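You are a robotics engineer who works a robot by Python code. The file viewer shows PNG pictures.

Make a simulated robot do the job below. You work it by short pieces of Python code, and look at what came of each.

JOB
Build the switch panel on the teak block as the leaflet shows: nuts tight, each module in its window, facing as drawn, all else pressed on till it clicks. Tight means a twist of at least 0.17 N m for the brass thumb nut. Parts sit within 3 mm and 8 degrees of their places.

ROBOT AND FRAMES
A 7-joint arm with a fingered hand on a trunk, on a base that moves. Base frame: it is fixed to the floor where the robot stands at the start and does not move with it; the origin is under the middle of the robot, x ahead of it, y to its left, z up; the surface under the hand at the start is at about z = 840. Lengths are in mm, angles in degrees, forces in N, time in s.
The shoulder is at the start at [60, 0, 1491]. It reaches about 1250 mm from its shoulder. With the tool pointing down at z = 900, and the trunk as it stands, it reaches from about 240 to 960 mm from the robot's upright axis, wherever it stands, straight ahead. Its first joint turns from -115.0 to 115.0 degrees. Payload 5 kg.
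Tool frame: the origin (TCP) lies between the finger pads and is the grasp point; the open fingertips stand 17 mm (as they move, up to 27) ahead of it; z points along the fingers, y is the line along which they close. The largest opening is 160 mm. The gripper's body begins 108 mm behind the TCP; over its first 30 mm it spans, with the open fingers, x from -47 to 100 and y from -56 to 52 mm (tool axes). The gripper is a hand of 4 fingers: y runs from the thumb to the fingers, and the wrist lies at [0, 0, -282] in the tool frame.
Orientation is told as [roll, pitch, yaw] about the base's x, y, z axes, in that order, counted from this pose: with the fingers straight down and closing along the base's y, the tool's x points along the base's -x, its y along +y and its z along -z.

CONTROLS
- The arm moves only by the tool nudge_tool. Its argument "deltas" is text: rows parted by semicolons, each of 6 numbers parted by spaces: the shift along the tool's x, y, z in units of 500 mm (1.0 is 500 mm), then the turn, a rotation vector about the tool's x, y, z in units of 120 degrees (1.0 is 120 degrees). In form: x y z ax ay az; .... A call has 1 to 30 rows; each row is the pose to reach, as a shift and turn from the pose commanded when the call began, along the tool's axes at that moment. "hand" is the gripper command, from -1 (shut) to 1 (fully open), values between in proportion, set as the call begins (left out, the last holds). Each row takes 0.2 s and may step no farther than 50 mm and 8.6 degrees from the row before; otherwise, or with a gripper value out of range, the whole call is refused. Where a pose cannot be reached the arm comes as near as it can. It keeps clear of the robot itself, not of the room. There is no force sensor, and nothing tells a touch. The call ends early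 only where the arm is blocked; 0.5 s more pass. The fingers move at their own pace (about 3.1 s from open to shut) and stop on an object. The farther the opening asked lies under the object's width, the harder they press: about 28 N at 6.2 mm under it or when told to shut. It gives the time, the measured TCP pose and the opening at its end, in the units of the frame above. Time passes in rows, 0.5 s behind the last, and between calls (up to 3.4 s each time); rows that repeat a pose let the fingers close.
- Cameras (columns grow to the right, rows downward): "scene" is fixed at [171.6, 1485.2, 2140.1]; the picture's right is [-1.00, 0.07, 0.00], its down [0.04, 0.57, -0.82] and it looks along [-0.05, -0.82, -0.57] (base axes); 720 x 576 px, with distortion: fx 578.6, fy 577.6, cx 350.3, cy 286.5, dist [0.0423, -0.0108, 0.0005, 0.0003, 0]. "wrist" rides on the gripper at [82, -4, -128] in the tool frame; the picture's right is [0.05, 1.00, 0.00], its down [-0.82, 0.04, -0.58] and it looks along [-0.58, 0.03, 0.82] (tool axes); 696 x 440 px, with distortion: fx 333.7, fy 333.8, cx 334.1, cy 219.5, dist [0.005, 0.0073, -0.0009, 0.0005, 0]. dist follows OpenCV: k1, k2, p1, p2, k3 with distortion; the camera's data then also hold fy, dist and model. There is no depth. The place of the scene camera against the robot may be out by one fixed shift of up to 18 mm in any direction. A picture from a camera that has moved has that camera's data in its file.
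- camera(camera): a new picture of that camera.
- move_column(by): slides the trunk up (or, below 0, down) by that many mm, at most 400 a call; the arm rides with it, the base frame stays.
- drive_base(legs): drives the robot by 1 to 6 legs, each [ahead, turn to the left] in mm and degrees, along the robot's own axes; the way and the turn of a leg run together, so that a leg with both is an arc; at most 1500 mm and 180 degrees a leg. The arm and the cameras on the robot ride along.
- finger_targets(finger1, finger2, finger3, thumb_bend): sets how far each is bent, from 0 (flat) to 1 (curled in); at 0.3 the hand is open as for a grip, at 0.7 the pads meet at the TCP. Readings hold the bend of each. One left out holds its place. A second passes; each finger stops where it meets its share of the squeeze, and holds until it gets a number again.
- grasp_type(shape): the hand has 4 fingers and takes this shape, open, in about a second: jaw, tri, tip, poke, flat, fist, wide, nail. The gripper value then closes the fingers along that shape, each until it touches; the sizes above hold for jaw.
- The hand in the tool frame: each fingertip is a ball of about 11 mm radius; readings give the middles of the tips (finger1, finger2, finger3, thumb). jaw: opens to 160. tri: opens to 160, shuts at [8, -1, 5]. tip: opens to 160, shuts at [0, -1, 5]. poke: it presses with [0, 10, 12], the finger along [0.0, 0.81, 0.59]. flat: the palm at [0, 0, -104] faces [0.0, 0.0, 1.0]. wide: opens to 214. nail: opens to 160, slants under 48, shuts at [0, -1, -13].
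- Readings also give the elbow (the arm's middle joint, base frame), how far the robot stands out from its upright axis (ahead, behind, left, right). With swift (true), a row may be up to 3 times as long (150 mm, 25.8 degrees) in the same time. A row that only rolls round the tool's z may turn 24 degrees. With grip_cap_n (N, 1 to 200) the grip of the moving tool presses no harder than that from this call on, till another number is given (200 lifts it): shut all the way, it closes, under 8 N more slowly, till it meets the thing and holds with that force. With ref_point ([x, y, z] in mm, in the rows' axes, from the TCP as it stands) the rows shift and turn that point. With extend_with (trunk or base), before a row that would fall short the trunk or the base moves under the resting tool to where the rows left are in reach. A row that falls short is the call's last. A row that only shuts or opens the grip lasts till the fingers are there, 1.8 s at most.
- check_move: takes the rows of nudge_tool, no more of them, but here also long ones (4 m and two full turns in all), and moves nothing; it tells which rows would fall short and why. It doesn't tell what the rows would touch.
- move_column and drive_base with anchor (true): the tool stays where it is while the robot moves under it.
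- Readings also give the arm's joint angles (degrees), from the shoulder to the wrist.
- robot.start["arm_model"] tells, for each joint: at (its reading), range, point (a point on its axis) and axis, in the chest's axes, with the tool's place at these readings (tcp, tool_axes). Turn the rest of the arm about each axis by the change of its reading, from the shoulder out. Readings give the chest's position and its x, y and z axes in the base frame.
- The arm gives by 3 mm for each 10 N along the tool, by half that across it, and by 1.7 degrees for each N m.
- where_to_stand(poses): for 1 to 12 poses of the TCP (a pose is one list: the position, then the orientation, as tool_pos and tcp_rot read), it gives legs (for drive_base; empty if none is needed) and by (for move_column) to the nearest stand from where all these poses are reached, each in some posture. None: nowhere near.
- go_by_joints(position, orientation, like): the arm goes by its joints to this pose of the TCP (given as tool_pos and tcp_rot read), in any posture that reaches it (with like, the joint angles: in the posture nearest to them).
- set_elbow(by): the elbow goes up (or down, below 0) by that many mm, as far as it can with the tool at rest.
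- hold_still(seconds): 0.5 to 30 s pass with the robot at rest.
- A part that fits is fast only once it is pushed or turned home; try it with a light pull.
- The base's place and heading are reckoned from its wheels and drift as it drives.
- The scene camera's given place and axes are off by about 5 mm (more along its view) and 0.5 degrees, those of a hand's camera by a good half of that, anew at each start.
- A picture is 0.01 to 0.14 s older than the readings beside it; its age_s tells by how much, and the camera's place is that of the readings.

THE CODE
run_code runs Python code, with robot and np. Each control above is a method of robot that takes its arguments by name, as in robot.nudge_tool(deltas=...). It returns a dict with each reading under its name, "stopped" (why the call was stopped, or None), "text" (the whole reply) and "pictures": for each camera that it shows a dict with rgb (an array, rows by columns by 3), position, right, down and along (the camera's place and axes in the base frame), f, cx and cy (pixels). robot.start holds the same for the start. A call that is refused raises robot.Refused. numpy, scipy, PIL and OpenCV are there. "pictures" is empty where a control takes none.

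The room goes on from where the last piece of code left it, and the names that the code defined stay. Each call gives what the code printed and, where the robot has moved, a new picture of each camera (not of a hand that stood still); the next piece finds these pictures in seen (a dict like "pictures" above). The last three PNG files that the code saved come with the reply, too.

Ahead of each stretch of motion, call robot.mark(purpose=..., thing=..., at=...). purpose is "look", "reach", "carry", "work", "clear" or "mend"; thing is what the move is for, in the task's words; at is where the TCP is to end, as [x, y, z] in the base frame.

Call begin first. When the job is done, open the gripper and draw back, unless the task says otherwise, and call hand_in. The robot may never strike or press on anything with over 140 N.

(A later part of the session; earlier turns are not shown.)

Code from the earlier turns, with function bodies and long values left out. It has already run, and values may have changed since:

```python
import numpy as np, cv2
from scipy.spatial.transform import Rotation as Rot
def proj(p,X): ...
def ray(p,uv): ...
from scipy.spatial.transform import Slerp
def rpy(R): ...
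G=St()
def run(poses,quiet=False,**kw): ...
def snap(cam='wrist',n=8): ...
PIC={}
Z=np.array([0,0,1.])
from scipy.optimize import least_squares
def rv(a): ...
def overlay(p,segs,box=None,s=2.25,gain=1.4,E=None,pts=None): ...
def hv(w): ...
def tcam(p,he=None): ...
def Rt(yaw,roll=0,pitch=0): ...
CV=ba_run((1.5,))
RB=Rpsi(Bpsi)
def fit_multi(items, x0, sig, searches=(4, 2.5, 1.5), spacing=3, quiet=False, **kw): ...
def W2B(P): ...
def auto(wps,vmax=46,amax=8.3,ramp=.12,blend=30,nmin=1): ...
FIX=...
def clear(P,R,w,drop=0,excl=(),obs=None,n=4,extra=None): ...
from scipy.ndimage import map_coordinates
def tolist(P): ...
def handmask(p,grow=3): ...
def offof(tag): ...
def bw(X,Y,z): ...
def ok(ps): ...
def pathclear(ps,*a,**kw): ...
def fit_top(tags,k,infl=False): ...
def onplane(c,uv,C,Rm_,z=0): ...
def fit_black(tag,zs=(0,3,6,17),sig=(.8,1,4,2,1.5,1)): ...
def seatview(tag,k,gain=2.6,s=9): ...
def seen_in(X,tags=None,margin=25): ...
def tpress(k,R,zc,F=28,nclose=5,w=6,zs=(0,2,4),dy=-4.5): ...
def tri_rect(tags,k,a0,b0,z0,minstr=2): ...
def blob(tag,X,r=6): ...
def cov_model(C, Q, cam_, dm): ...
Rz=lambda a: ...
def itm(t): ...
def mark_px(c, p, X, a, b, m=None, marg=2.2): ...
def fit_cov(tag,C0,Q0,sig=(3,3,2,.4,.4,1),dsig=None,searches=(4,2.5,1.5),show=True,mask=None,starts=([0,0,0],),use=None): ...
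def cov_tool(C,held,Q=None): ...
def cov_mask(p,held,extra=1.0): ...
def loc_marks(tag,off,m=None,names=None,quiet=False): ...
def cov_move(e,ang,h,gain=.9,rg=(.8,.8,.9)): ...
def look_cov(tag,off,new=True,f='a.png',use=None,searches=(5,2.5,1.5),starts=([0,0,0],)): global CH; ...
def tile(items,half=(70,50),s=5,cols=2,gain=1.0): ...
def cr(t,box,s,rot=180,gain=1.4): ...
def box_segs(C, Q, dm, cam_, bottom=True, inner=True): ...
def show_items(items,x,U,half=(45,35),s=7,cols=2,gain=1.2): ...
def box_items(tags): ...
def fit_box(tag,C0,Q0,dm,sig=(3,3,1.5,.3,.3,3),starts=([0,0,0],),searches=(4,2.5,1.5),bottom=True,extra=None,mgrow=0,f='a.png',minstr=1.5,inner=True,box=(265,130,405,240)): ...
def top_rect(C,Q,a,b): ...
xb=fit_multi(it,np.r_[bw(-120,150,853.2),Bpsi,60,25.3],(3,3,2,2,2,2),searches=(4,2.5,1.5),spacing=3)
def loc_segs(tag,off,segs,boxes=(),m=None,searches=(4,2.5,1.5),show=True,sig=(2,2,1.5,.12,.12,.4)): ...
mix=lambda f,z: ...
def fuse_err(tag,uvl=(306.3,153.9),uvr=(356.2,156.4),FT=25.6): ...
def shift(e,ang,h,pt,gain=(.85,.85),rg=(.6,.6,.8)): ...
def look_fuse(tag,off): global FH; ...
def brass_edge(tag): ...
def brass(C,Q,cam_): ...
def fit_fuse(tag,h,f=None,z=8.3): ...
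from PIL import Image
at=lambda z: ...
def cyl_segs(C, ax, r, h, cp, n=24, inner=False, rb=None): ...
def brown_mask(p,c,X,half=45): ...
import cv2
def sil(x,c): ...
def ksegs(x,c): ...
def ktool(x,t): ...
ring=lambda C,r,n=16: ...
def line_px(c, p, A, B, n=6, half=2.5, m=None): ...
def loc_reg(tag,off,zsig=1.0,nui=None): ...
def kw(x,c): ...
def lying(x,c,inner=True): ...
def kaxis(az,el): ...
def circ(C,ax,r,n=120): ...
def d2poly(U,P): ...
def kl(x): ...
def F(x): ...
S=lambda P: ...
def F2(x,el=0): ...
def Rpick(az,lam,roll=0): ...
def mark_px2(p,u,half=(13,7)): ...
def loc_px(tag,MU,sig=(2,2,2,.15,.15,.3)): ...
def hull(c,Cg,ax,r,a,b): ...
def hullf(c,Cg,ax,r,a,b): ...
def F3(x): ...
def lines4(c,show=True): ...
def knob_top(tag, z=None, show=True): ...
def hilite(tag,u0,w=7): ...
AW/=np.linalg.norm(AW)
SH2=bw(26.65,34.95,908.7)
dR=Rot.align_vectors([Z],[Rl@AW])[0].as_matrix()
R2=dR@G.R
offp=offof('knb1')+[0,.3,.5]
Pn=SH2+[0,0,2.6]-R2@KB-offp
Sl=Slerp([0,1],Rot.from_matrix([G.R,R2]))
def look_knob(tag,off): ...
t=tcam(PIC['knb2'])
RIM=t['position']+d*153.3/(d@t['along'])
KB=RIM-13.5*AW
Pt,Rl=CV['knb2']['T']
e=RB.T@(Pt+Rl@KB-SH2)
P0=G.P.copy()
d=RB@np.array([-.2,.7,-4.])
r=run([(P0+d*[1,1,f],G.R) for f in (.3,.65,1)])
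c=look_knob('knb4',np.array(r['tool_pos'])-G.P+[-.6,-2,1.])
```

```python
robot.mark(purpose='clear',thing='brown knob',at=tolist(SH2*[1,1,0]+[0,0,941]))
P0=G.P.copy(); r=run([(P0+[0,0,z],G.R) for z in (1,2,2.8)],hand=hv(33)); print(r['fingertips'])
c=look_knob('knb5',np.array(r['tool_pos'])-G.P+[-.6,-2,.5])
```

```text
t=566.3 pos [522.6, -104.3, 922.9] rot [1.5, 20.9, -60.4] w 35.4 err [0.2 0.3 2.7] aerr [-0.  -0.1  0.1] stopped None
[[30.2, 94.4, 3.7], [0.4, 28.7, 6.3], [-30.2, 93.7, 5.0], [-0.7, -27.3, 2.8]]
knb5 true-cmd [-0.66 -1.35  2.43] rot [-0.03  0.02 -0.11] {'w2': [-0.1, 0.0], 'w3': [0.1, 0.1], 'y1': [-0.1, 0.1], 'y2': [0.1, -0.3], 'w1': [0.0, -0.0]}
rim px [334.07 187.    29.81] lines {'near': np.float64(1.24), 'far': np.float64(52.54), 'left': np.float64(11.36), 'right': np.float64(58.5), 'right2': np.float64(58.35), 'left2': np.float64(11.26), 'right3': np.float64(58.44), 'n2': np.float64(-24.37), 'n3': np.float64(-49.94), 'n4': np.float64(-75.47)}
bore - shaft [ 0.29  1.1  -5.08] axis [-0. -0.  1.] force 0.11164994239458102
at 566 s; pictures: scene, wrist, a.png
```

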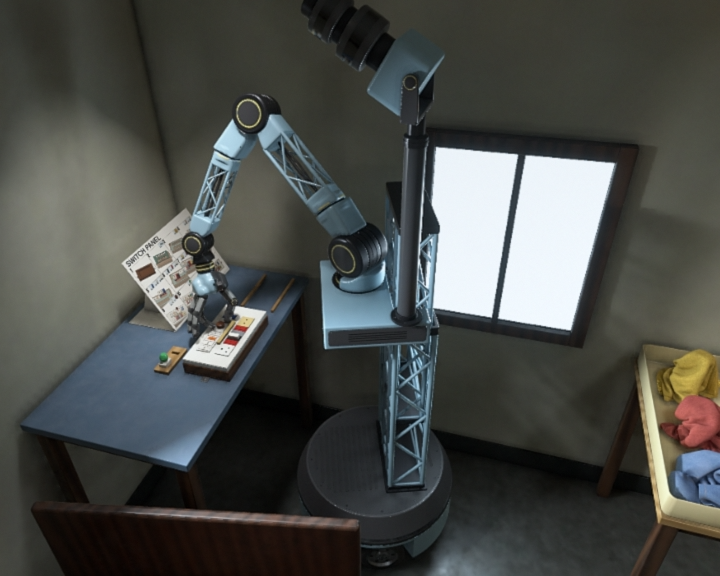

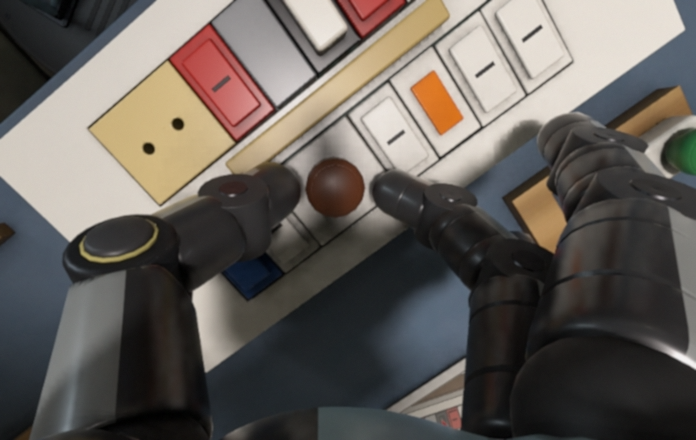

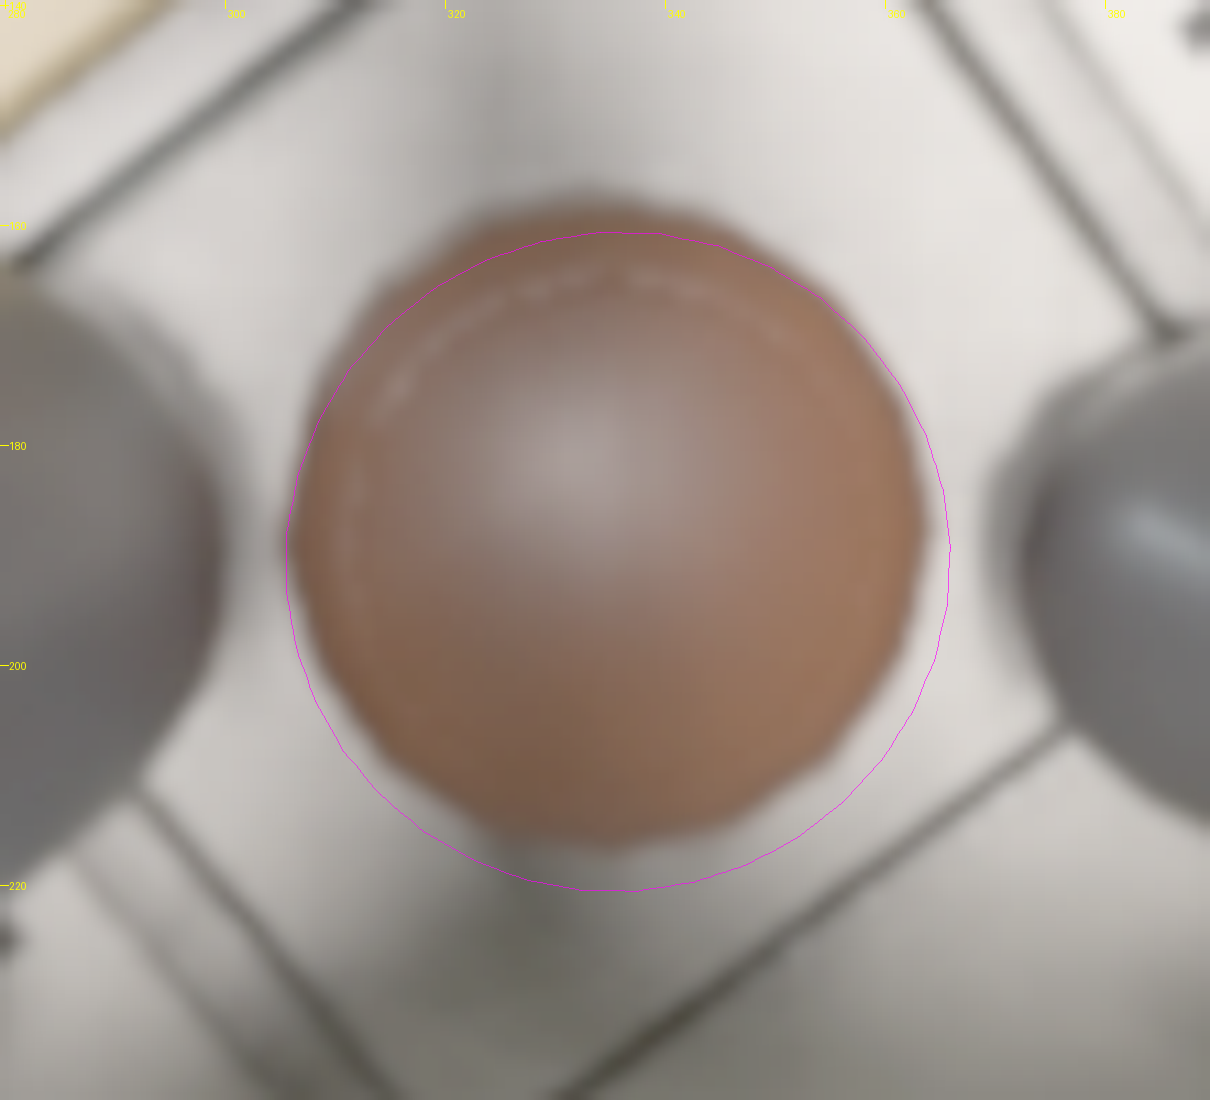

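```python
R2=Rt(-66); off=np.array([-1.2,0,2.]); P0=G.P.copy()
Pr=np.r_[(SH2+R2@[0,2.8,0]-off)[:2],943-off[2]]; Sl=Slerp([0,1],Rot.from_matrix([G.R,R2])); d=Pr-P0
ps=[(P0+d*[fx,fx,fz],Sl(fr).as_matrix()) for fx,fz,fr in((0,.25,0),(.1,.62,.15),(.5,.88,.5),(.85,1,.85),(1,1,1))]
G.idle=None; r=run(ps,hand=hv(37)); print(r['fingertips'])
PIC['knb6']=snap('wrist',24); c=loc_marks('knb6',off,names=['w1','w2','w3','y1','y2']); print({a:np.round(np.mean(b),2) for a,b in lines4(c,False).items() if len(b)})
def kw(x,c): return cyl_segs(bw(x[0],x[1],x[2]),rv(RB@[x[3],x[4],0])@Z,13.7,14.3,c['position'])
overlay(c,kw([26.65,34.95,916.5,0,0],c),(270,95,400,215),10,1.8).save('a.png')
```

```text
t=567.8 pos [523.8, -100.4, 943.8] rot [0.3, 0.3, -66.1] w 36.4 err [-1.6  0.2  2.8] aerr [ 0.4 -0.2 -0.1] stopped None
[[31.6, 124.8, -15.4], [0.4, 28.7, 6.3], [-30.4, 124.7, -14.9], [0.0, -32.3, 3.8]]
knb6 true-cmd [-1.6  -0.51  3.63] rot [-0.03  0.05 -0.14] {'w2': [-0.0, 0.1], 'w3': [0.9, -0.6], 'y1': [-0.1, 0.2], 'y2': [-0.0, -0.1]}
{'near': np.float64(1.29), 'far': np.float64(52.59), 'left': np.float64(12.0), 'right': np.float64(58.17), 'right2': np.float64(58.26), 'left2': np.float64(11.09), 'right3': np.float64(58.34), 'n2': np.float64(-24.38), 'n3': np.float64(-50.0), 'n4': np.float64(-75.46)}
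at 568 s; pictures: scene, wrist, a.png
```

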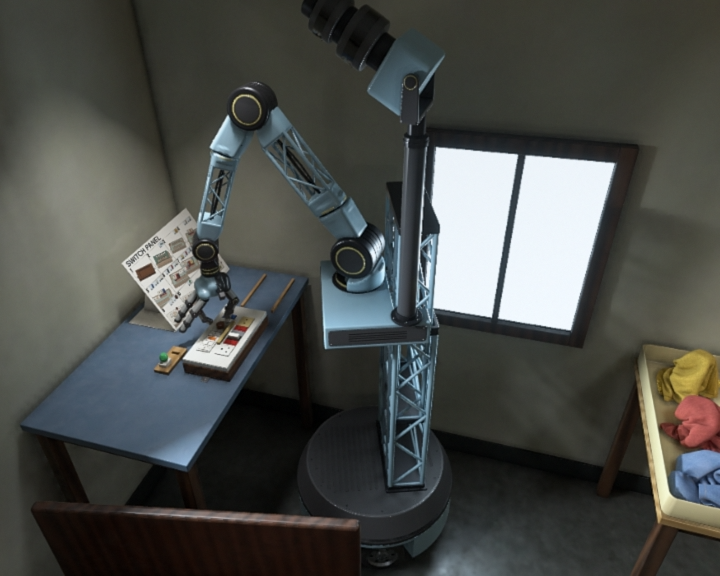

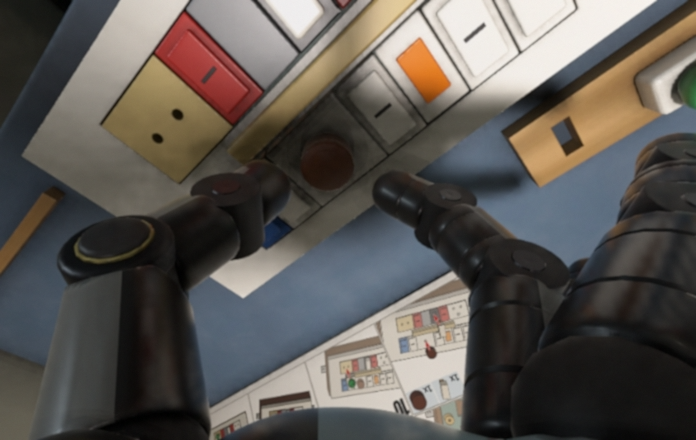

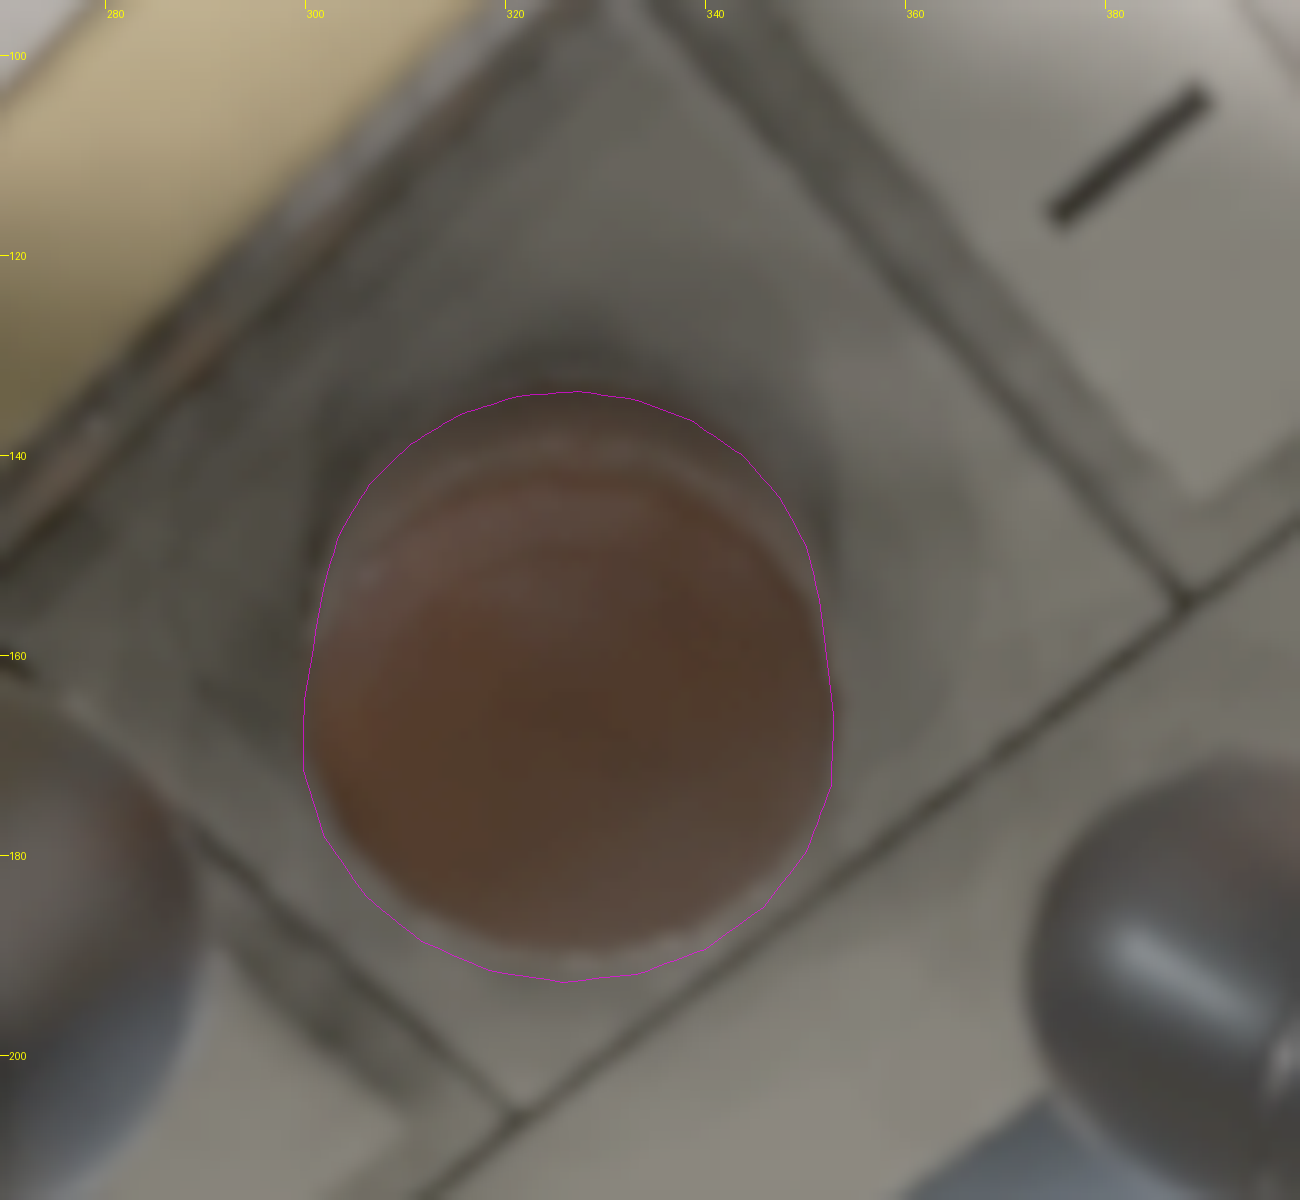

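```python
off=offof('knb6'); R=G.R.copy(); Pt,Rl=CV['knb6']['T']; print(Rl.T@(SH2-Pt))
xy=(SH2+R@[0,2.8,0]-off)[:2]; at=lambda z:np.r_[xy,z-off[2]]
z0=G.P[2]+off[2]; zc=933.; z1=zc-27*.33; Pr=G.P.copy()
ps=[(Pr+(at(z0-2)-Pr)*f,R) for f in (1/3,2/3,1)]+[(at(z),R) for z in np.linspace(z0-2,z1,5)[1:]]+[(at(z1-.3),R)]
robot.mark(purpose='work',thing='brown knob',at=tolist(at(zc)+off*[1,1,1]))
r=run(ps,hand=hv(5),grip_cap_n=200); print(r['fingertips'])
PIC['knb7']=snap('wrist',24); c=loc_marks('knb7',np.array(r['tool_pos'])-G.P+[-.3,-.7,1.],names=['w1','w2','w3','y1','y2'])
print('force',(offof('knb7')[2]-off[2])/.3,'TCP',W2B(c['T'][0]))
overlay(c,kw([26.65,34.95,914.3,0,0],c),(270,110,400,230),10,2.2).save('a.png')
```

```text
[ 0.22 -2.39 35.92]
t=570.9 pos [523.2, -99.1, 931.0] rot [-0.5, -0.2, -66.1] w 8.8 err [-2.6  1.  10.8] aerr [-0.4  0.4 -0.1] stopped None
[[30.6, 121.4, -10.4], [0.5, 13.8, 6.6], [-30.2, 117.9, -9.3], [0.2, -13.5, 2.8]]
knb7 true-cmd [-3.35 -0.15 11.72] rot [-0.04  0.05 -0.03] {'w2': [-0.1, 0.1], 'w3': [0.5, -0.3], 'y1': [-0.1, 0.2], 'y2': [-0.0, -0.1]}
force 26.981722929428997 TCP [ 24.96  35.17 931.88]
at 571 s; pictures: scene, wrist, a.png
```

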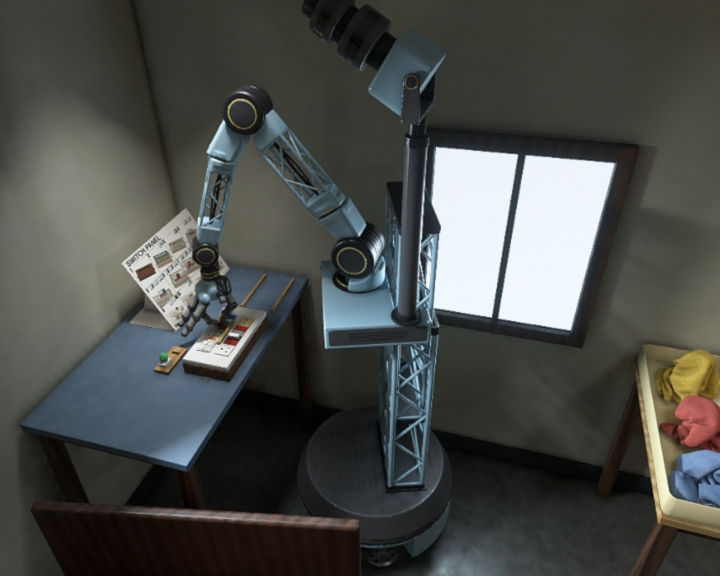

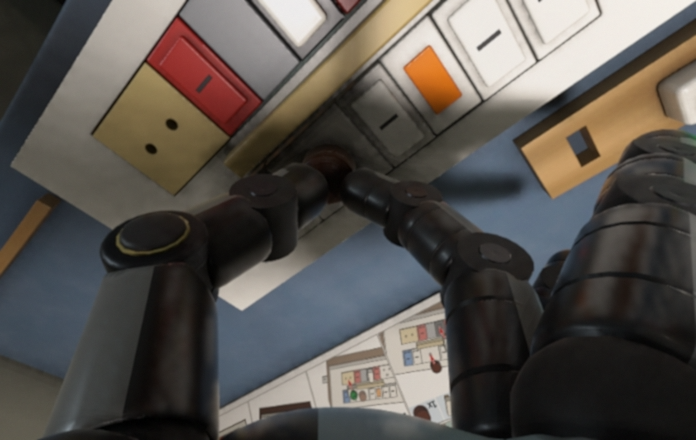

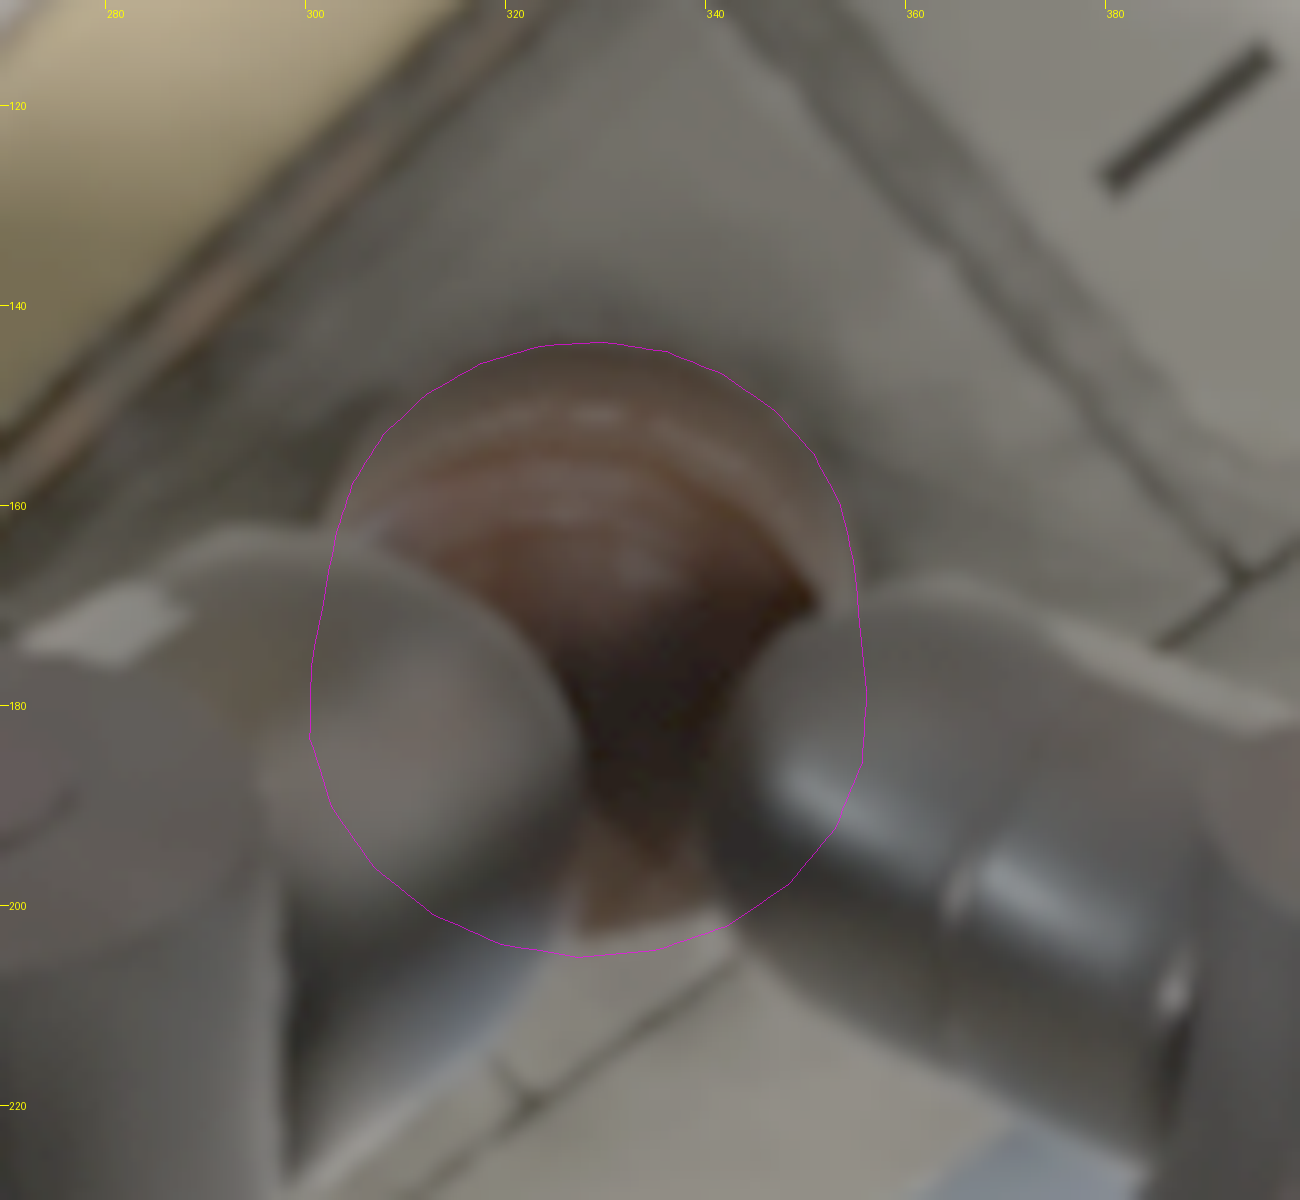

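```python
FIX['knob']=[(SH2*[1,1,0]+[0,0,906.5],RB,(13.7,13.7,8))]; FIX.pop('shaft',None)
L0=bw(-150,150,866); S_=seen_in(L0,margin=20); print([(a,b,u) for a,b,u in S_ if b<420])
tile([(t,bw(-150,150,872)) for t in ['fusea','fuseb','greya','blacku']],half=(70,60),s=5,cols=2,gain=1.4).save('a.png')
for t in ['fusea','fuseb','greya','blacku']: print(t,W2B(CV[t]['position']).round(),offof(t).round(1))
```

```text
[('B1', 416, [258, 332]), ('B2', 269, [223, 152]), ('B3', 270, [224, 151]), ('P1', 272, [584, 36]), ('C1', 221, [347, 120]), ('N0', 255, [235, 190]), ('N14', 239, [218, 159]), ('M2', 182, [230, 105]), ('L8b', 220, [85, 176]), ('L10b', 223, [89, 172]), ('L12b', 214, [73, 134]), ('L17b', 202, [66, 50]), ('L19b', 198, [589, 24]), ('L20b', 196, [588, 27]), ('L23b', 198, [68, 28]), ('L24b', 227, [101, 184]), ('L27b', 199, [69, 24]), ('L28b', 215, [81, 128]), ('L29b', 229, [98, 120]), ('pin3b', 300, [61, 228]), ('pin3c', 295, [49, 238]), ('pin3d', 292, [43, 243]), ('pin3e', 286, [33, 254]), ('pin3t', 295, [59, 237]), ('pin3v', 310, [49, 140]), ('pin3w', 336, [144, 182]), ('pin3f', 284, [30, 256]), ('pin3g', 284, [31, 258]), ('pin3h', 284, [29, 259]), ('pin3r', 296, [44, 238]), ('greya', 251, [368, 302]), ('fusea', 137, [340, 45]), ('fuseb', 164, [337, 34])]
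fusea [-168.  146. 1002.] [-1.8  0.7  0.9]
fuseb [-168.  147. 1029.] [-2.   0.9  1.4]
greya [ 44. 251. 991.] [-0.1 -1.   2.2]
blacku [  65.  -37. 1050.] [-0.9  0.7  1.9]
at 571 s; pictures: a.png
```

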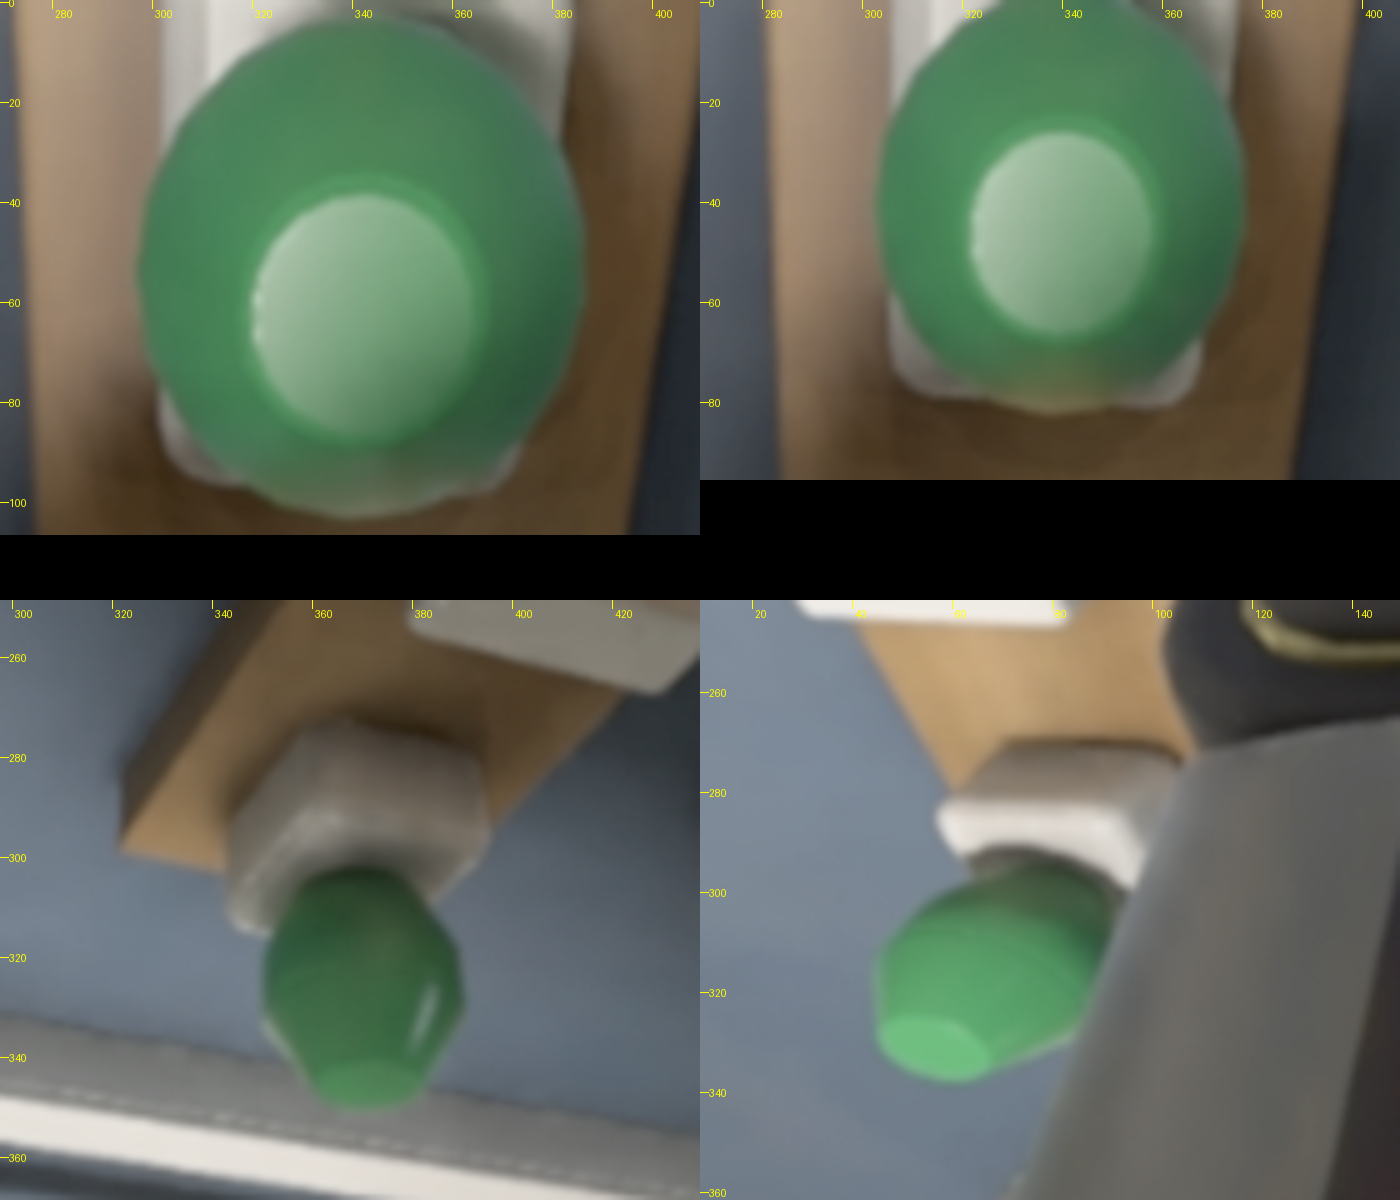

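```python
tg=['M2','C1','L17b','L19b','L12b','N0']
tile([(t,bw(-150,150,872)) for t in tg],half=(55,50),s=4.2,cols=3,gain=1.5).save('a.png')
for t in tg: print(t,W2B(CV[t]['position']).round())
print(FIX['lamp'][0][0],W2B(FIX['lamp'][0][0]),W2B(FIX['lamp'][1][0]),W2B(FIX['board'][0][0]),xb if 'xb' in globals() else None)
overlay(CV['knb6'],[],(600,10,696,130),10,1.2).save('b.png')
```

```text
M2 [-241.  220. 1008.]
C1 [-211.  139. 1078.]
L17b [ -62.   69. 1030.]
L19b [-198.   51. 1031.]
L12b [ -54.   56. 1033.]
N0 [-271.   74. 1078.]
[691.8   21.54 852.39] [-149.5   149.5   852.39] [-149.8  150.3  869.5] [-120.   149.5  846.3] [681.86  -6.34 851.96 -21.04  60.04  26.11]
at 571 s; pictures: a.png, b.png
```

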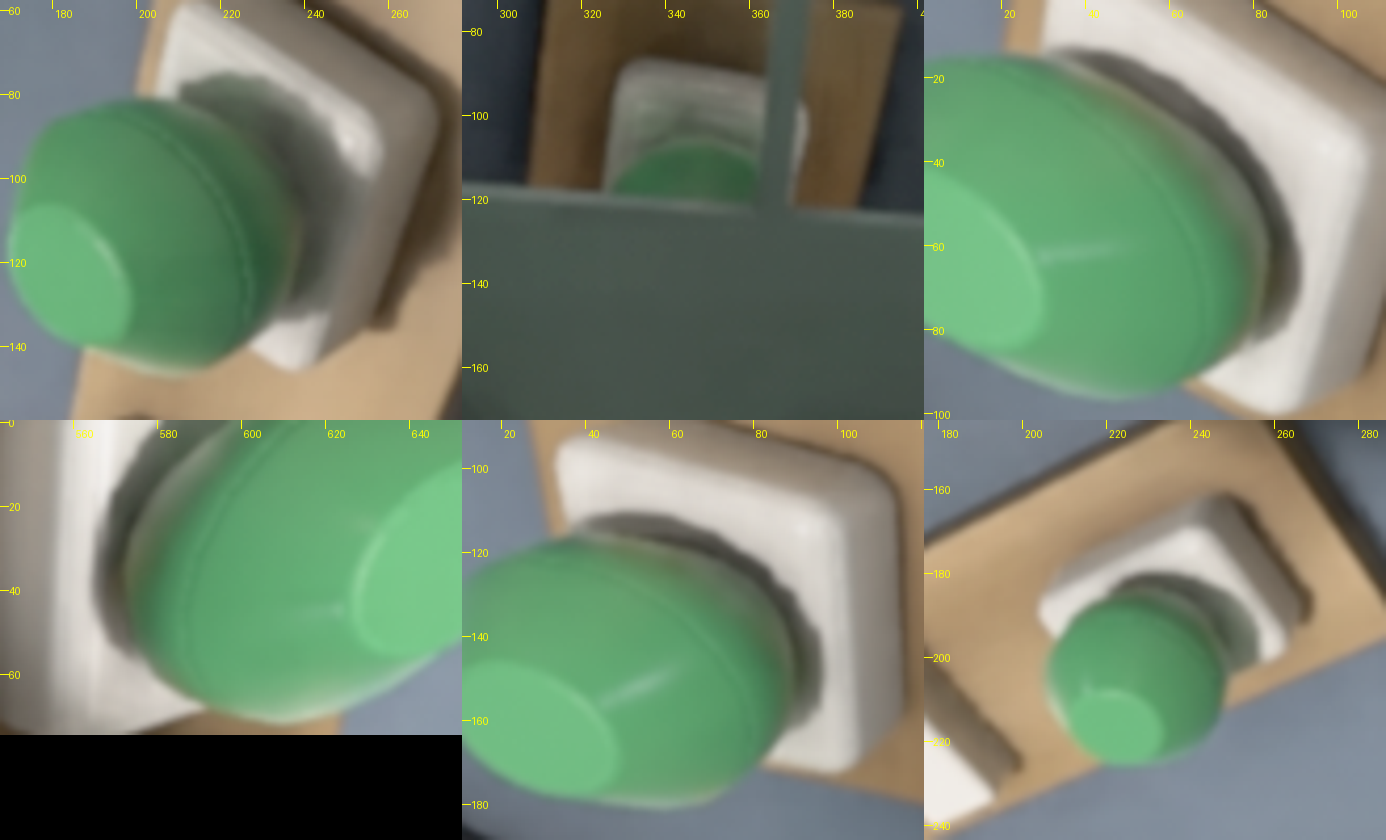

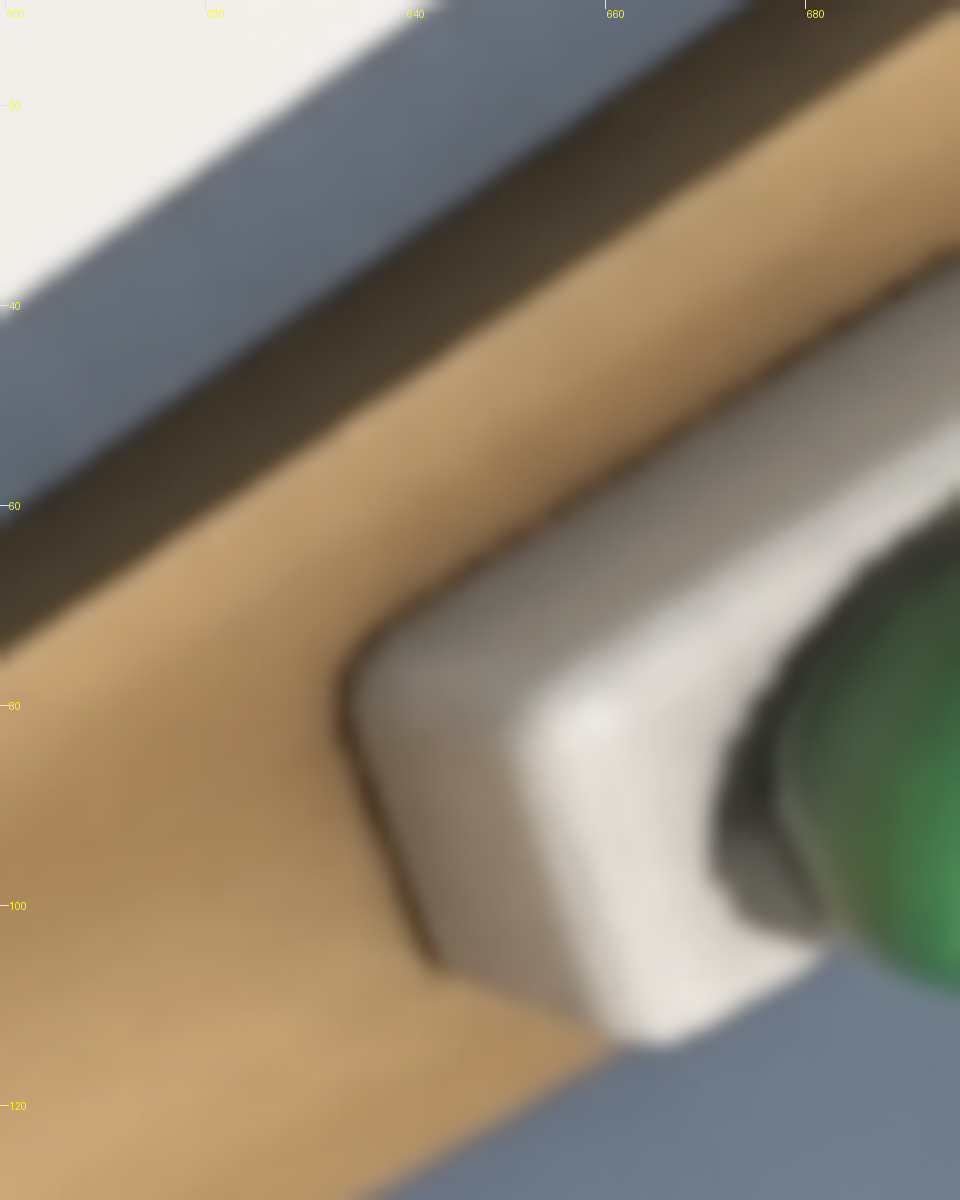

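```python
def rbox_segs(C,Q,dm,rho,cp,like=None):
    h=np.array([dm[0]/2-rho,dm[1]/2-rho,dm[2]/2-rho]); M=C-Q[:,2]*dm[2]/2; cl=Q.T@(np.array(cp)-M); out=[]; idx=[]
    for i in range(3):
        j,k=[a for a in range(3) if a!=i]
        for sj in(-1,1):
            for sk in(-1,1):
                e=np.zeros(3); e[j]=sj*h[j]; e[k]=sk*h[k]; v=cl-e; v[i]=0; L=np.linalg.norm(v); v/=L; a=np.zeros(3); a[i]=1; n=np.cross(a,v)
                if n[j]*sj+n[k]*sk<0: n=-n
                n=n*np.sqrt(1-(rho/L)**2)+v*rho/L
                good=n[j]*sj>=0 and n[k]*sk>=0
                if (good if like is None else (i,sj,sk) in like): out.append((M+Q@(e+rho*n-a*h[i]),M+Q@(e+rho*n+a*h[i]))); idx.append((i,sj,sk))
    return out,idx
def green(p,grow=3):
    f=p['rgbf'] if 'rgbf' in p else p['rgb'].astype(np.float32); m=((f[...,1]-f[...,0])/(f.sum(2)/3+5)>.22)&((f[...,1]-f[...,2])/(f.sum(2)/3+5)>.15)
    return cv2.dilate(m.astype(np.uint8),np.ones((2*grow+1,2*grow+1),np.uint8))>0
def hm(p,g=2):
    try: return handmask(p,g)
    except Exception: return np.zeros((440,696),bool)
tg=['M2','N0','L12b','L10b','L28b','fusea','fuseb','greya','knb6','knb7','blacku']
x0=np.r_[-149.8,150,866.3,0,35.5,28.5,14,2.5,np.zeros(3*len(tg))]
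def mk(i,t):
    c=CV[t]; like=rbox_segs(bw(*x0[:3]),RB,x0[4:7],x0[7],c['position'])[1]
    return (c,hm(PIC[t])|green(PIC[t],4),lambda x:(rbox_segs(bw(*x[:3])+x[8+3*i:11+3*i],Rz(x[3])@RB,x[4:7],x[7],c['position'],like)[0],[]))
items=[mk(i,t) for i,t in enumerate(tg)]
x=fit_multi(items,x0,np.r_[3,3,2,3,3,3,3,.5,np.full(3*len(tg),.8)],searches=(5,3,2,1.5),spacing=2,quiet=True,minstr=1.5); print(x[:8],G.sd[:8],G.med,[len(e) for e in G.E]); print(x[8:].reshape(-1,3).round(1).tolist())
I=Image.new('RGB',(1400,1050))
for i,((c,m,f),E) in enumerate(zip(items,G.E)):
    u=np.ravel(proj(c,bw(-150,150,862))); hw=22*334/((bw(-150,150,862)-c['position'])@c['along'])*1.45
    I.paste(overlay(c,f(x)[0],(u[0]-hw,u[1]-hw,u[0]+hw,u[1]+hw),350/(2*hw),1.4,E=E),(350*(i%4),350*(i//4)))
I.save('a.png'); XL=x.copy()
```

```text
[-149.94  150.16  870.8    -0.11   36.9    27.49   19.33    4.14] [0.28 0.28 0.42 0.12 0.2  0.17 0.23 0.31] [0.1, 0.17, 0.11, 0.17, 0.09, 0.08, 0.61, 0.29, 0.07, 0.08, None] [57, 34, 62, 57, 59, 20, 19, 33, 54, 29, 0]
[[-1.1, -0.1, 0.3], [1.0, 0.7, -0.4], [0.5, -0.2, -0.9], [0.6, -0.5, 0.0], [0.4, -0.2, -0.6], [-0.2, 0.0, 1.0], [0.0, -0.0, 0.9], [0.0, 0.2, 0.8], [-0.9, -0.1, -0.1], [-0.4, 0.2, -0.3], [0.0, 0.0, 0.0]]
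at 571 s; pictures: a.png
```

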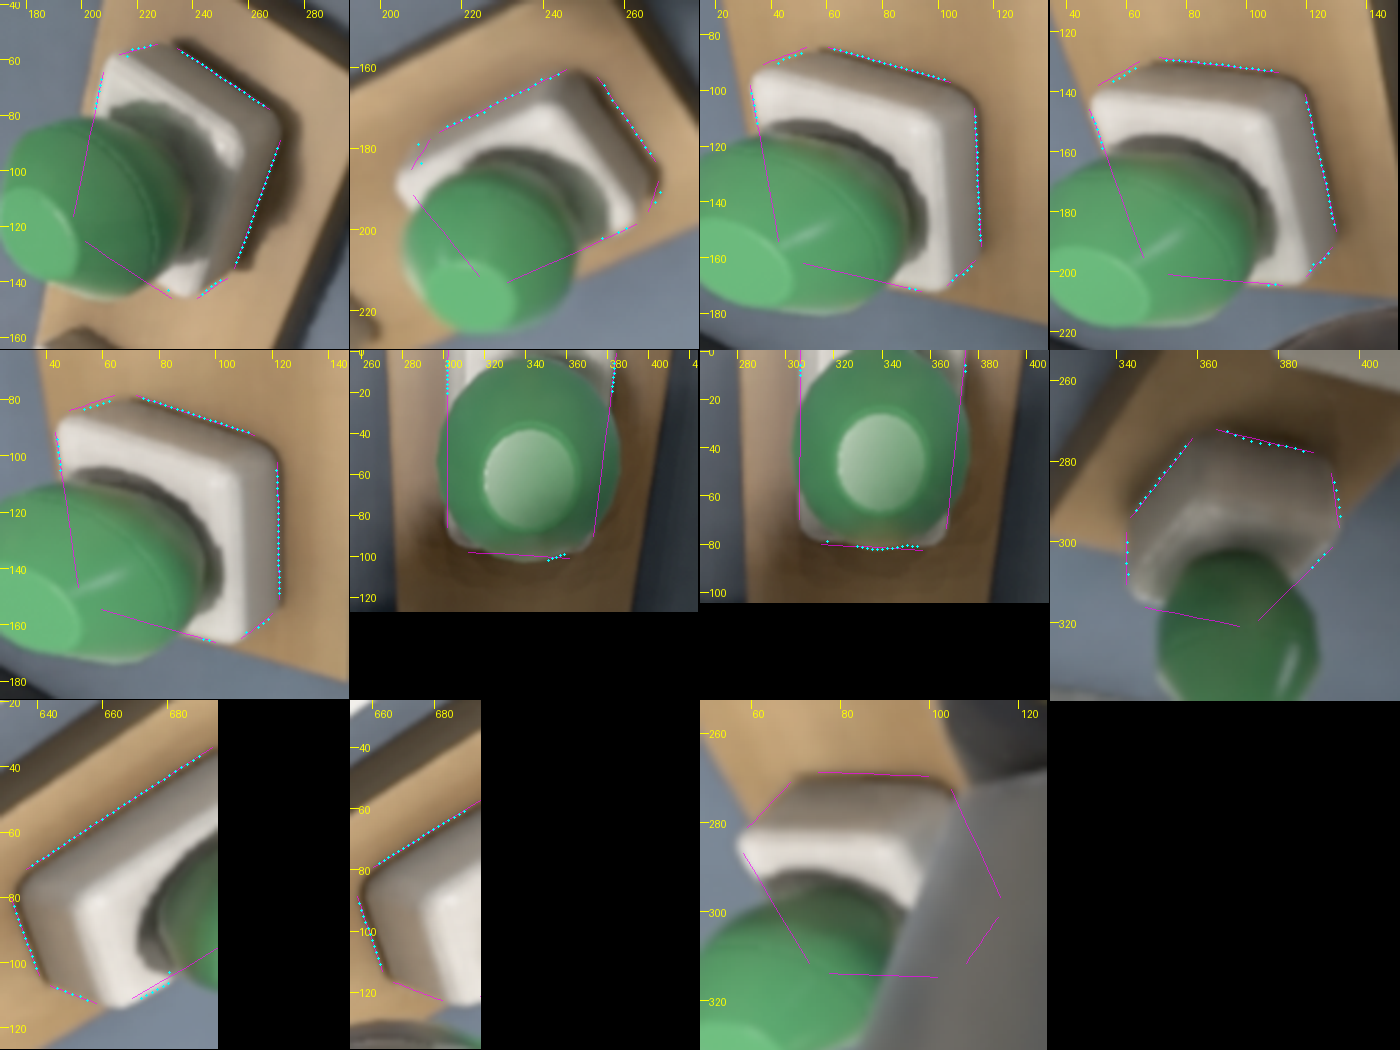

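```python
LC=bw(-149.9,150.2,869.8); LD=np.array([36.6,27.5,17.]); G.off=np.array([-1.6,.7,2.2]); G.idle=None
FIX['lamp']=[(LC-[0,0,8.5],RB,(18.3,13.75,8.5)),(LC+[0,0,15],RB,(13.7,13.7,15))]
R=Rt(-111); Ph=np.r_[LC[:2],885.]+R@[0,.6,0]-G.off
Sl=Slerp([0,1],Rot.from_matrix([G.R,R]))
wps=[(G.P+[0,0,34],G.R),(np.r_[Ph[:2],952],R),(Ph,R)]
ps=auto(wps,vmax=40,ramp=.3,blend=22); print(len(ps),np.round(ps[0][0]-G.P,1),[np.round(W2B(p[0]),0).tolist() for p in ps[-5:]]); assert ok(ps); print(pathclear(ps[2:],44,0,(),4))
```

```text
10 [ 0.  -0.  11.7] [[-107.0, 124.0, 953.0], [-138.0, 144.0, 952.0], [-150.0, 153.0, 926.0], [-150.0, 153.0, 894.0], [-150.0, 153.0, 883.0]]
('elbow X -43..98, end', array([ -43.,  -71., 1556.]), 'j7 26')
[(7.9, 'lamp', 'f2', 6), (14.7, 'cover', 'th', 7), (15.5, 'board', 'f2', 7), (19.5, 'block', 'th', 7)]
at 571 s; pictures: scene, wrist
```

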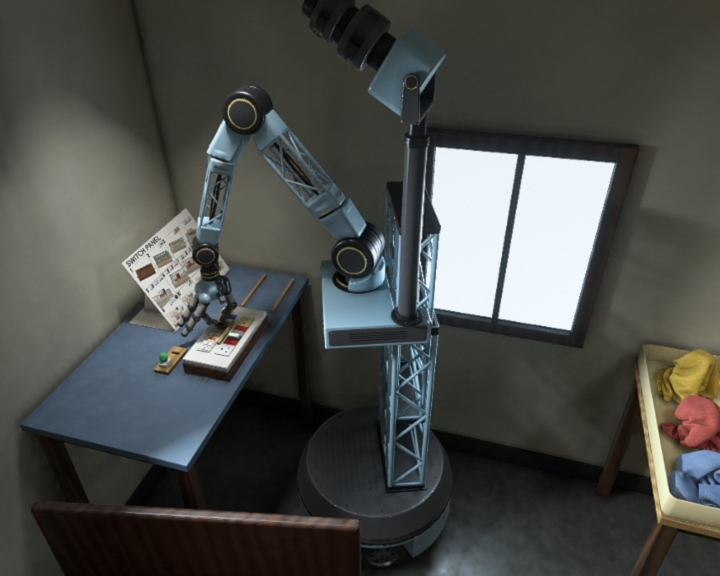

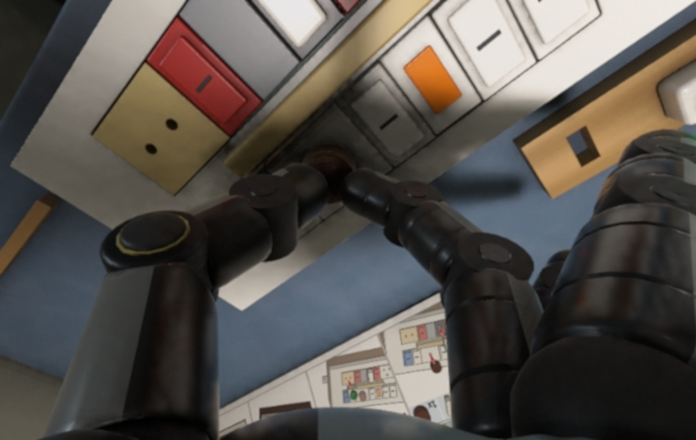

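```python
robot.mark(purpose='clear',thing='brown knob',at=tolist(G.P+[0,0,28]))
P0=G.P.copy(); r=run([(P0+[0,0,z],G.R) for z in (10,21,28)])
PIC['knb8']=snap('wrist',32); c=loc_marks('knb8',np.array(r['tool_pos'])-G.P+[-.3,-.7,.8],names=['w1','w2','w3','y1','y2'])
def near_profile(tag,C=SH2):
    # brightness and colour along the camera-side wall, against height, for a knob centred on the shaft
    c=CV[tag]; u=(c['position']-C)*[1,1,0]; u/=np.linalg.norm(u); v=np.cross(Z,u); zs=np.arange(894,922,.25); a=np.radians(np.linspace(-15,15,9))
    X=(C*[1,1,0]+13.5*(np.cos(a)[:,None]*u+np.sin(a)[:,None]*v))[None]+zs[:,None,None]*Z; uv=proj(c,X); f=c['rgbf']
    g=[map_coordinates(f[...,k],[uv[...,1],uv[...,0]],order=3).mean(1) for k in range(3)]; G_=sum(g)/3; ch=(g[0]-g[2])/(G_+5)
    k=(zs>903)&(zs<914); return zs,G_,ch,zs[k][G_[k].argmax()]
for tg in ('knb6','knb7','knb8'):
    zs,g,ch,zg=near_profile(tg); print(tg,'groove at',zg); print(np.round(g[::4],0)); print(np.round(ch[::4],2))
I=Image.new('RGB',(1400,700))
for i,tg in enumerate(('knb6','knb8')):
    u=np.ravel(proj(CV[tg],SH2)); I.paste(overlay(CV[tg],kw([26.65,34.95,912.8,0,0],CV[tg]),(u[0]-40,u[1]-42,u[0]+40,u[1]+38),8.7,2.4),(700*i,0))
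I.save('a.png')
```

```text
t=572.0 pos [526.0, -98.2, 950.9] rot [0.2, -0.1, -66.0] w 5.2 err [0.2 1.9 2.7] aerr [-0.  -0.2  0. ] stopped None
knb8 true-cmd [-1.62  0.5   3.17] rot [-0.04  0.05  0.01] {'w2': [-0.1, 0.1], 'w3': [0.7, -0.5], 'y1': [-0.1, 0.2], 'y2': [-0.0, -0.1]}
knb6 groove at 909.5
[25. 23. 22. 22. 22. 22. 21. 18. 17. 18. 19. 20. 22. 24. 26. 28. 28. 27. 25. 24. 24. 26. 28. 28. 28. 27. 27. 26.]
[0.19 0.2  0.2  0.21 0.23 0.26 0.32 0.39 0.44 0.47 0.48 0.49 0.5  0.5  0.49 0.48 0.5  0.54 0.61 0.69 0.71 0.67 0.62 0.6  0.59 0.6  0.61 0.64]
knb7 groove at 908.5
[24. 23. 22. 22. 20. 17. 14. 12. 13. 14. 15. 17. 19. 22. 25. 25. 23. 22. 20. 20. 22. 24. 25. 23. 22. 22. 21. 18.]
[0.18 0.19 0.19 0.21 0.23 0.29 0.38 0.46 0.49 0.51 0.53 0.55 0.57 0.55 0.51 0.51 0.56 0.63 0.68 0.71 0.63 0.56 0.52 0.53 0.54 0.53 0.55 0.6 ]
knb8 groove at 908.5
[28. 27. 26. 25. 23. 20. 18. 16. 16. 17. 18. 19. 22. 24. 26. 26. 25. 24. 23. 23. 25. 26. 26. 26. 25. 24. 24. 23.]
[0.18 0.19 0.2  0.21 0.25 0.31 0.38 0.44 0.47 0.48 0.5  0.52 0.52 0.51 0.5  0.53 0.58 0.65 0.72 0.76 0.75 0.72 0.7  0.7  0.71 0.73 0.74 0.75]
at 572 s; pictures: scene, wrist, a.png
```

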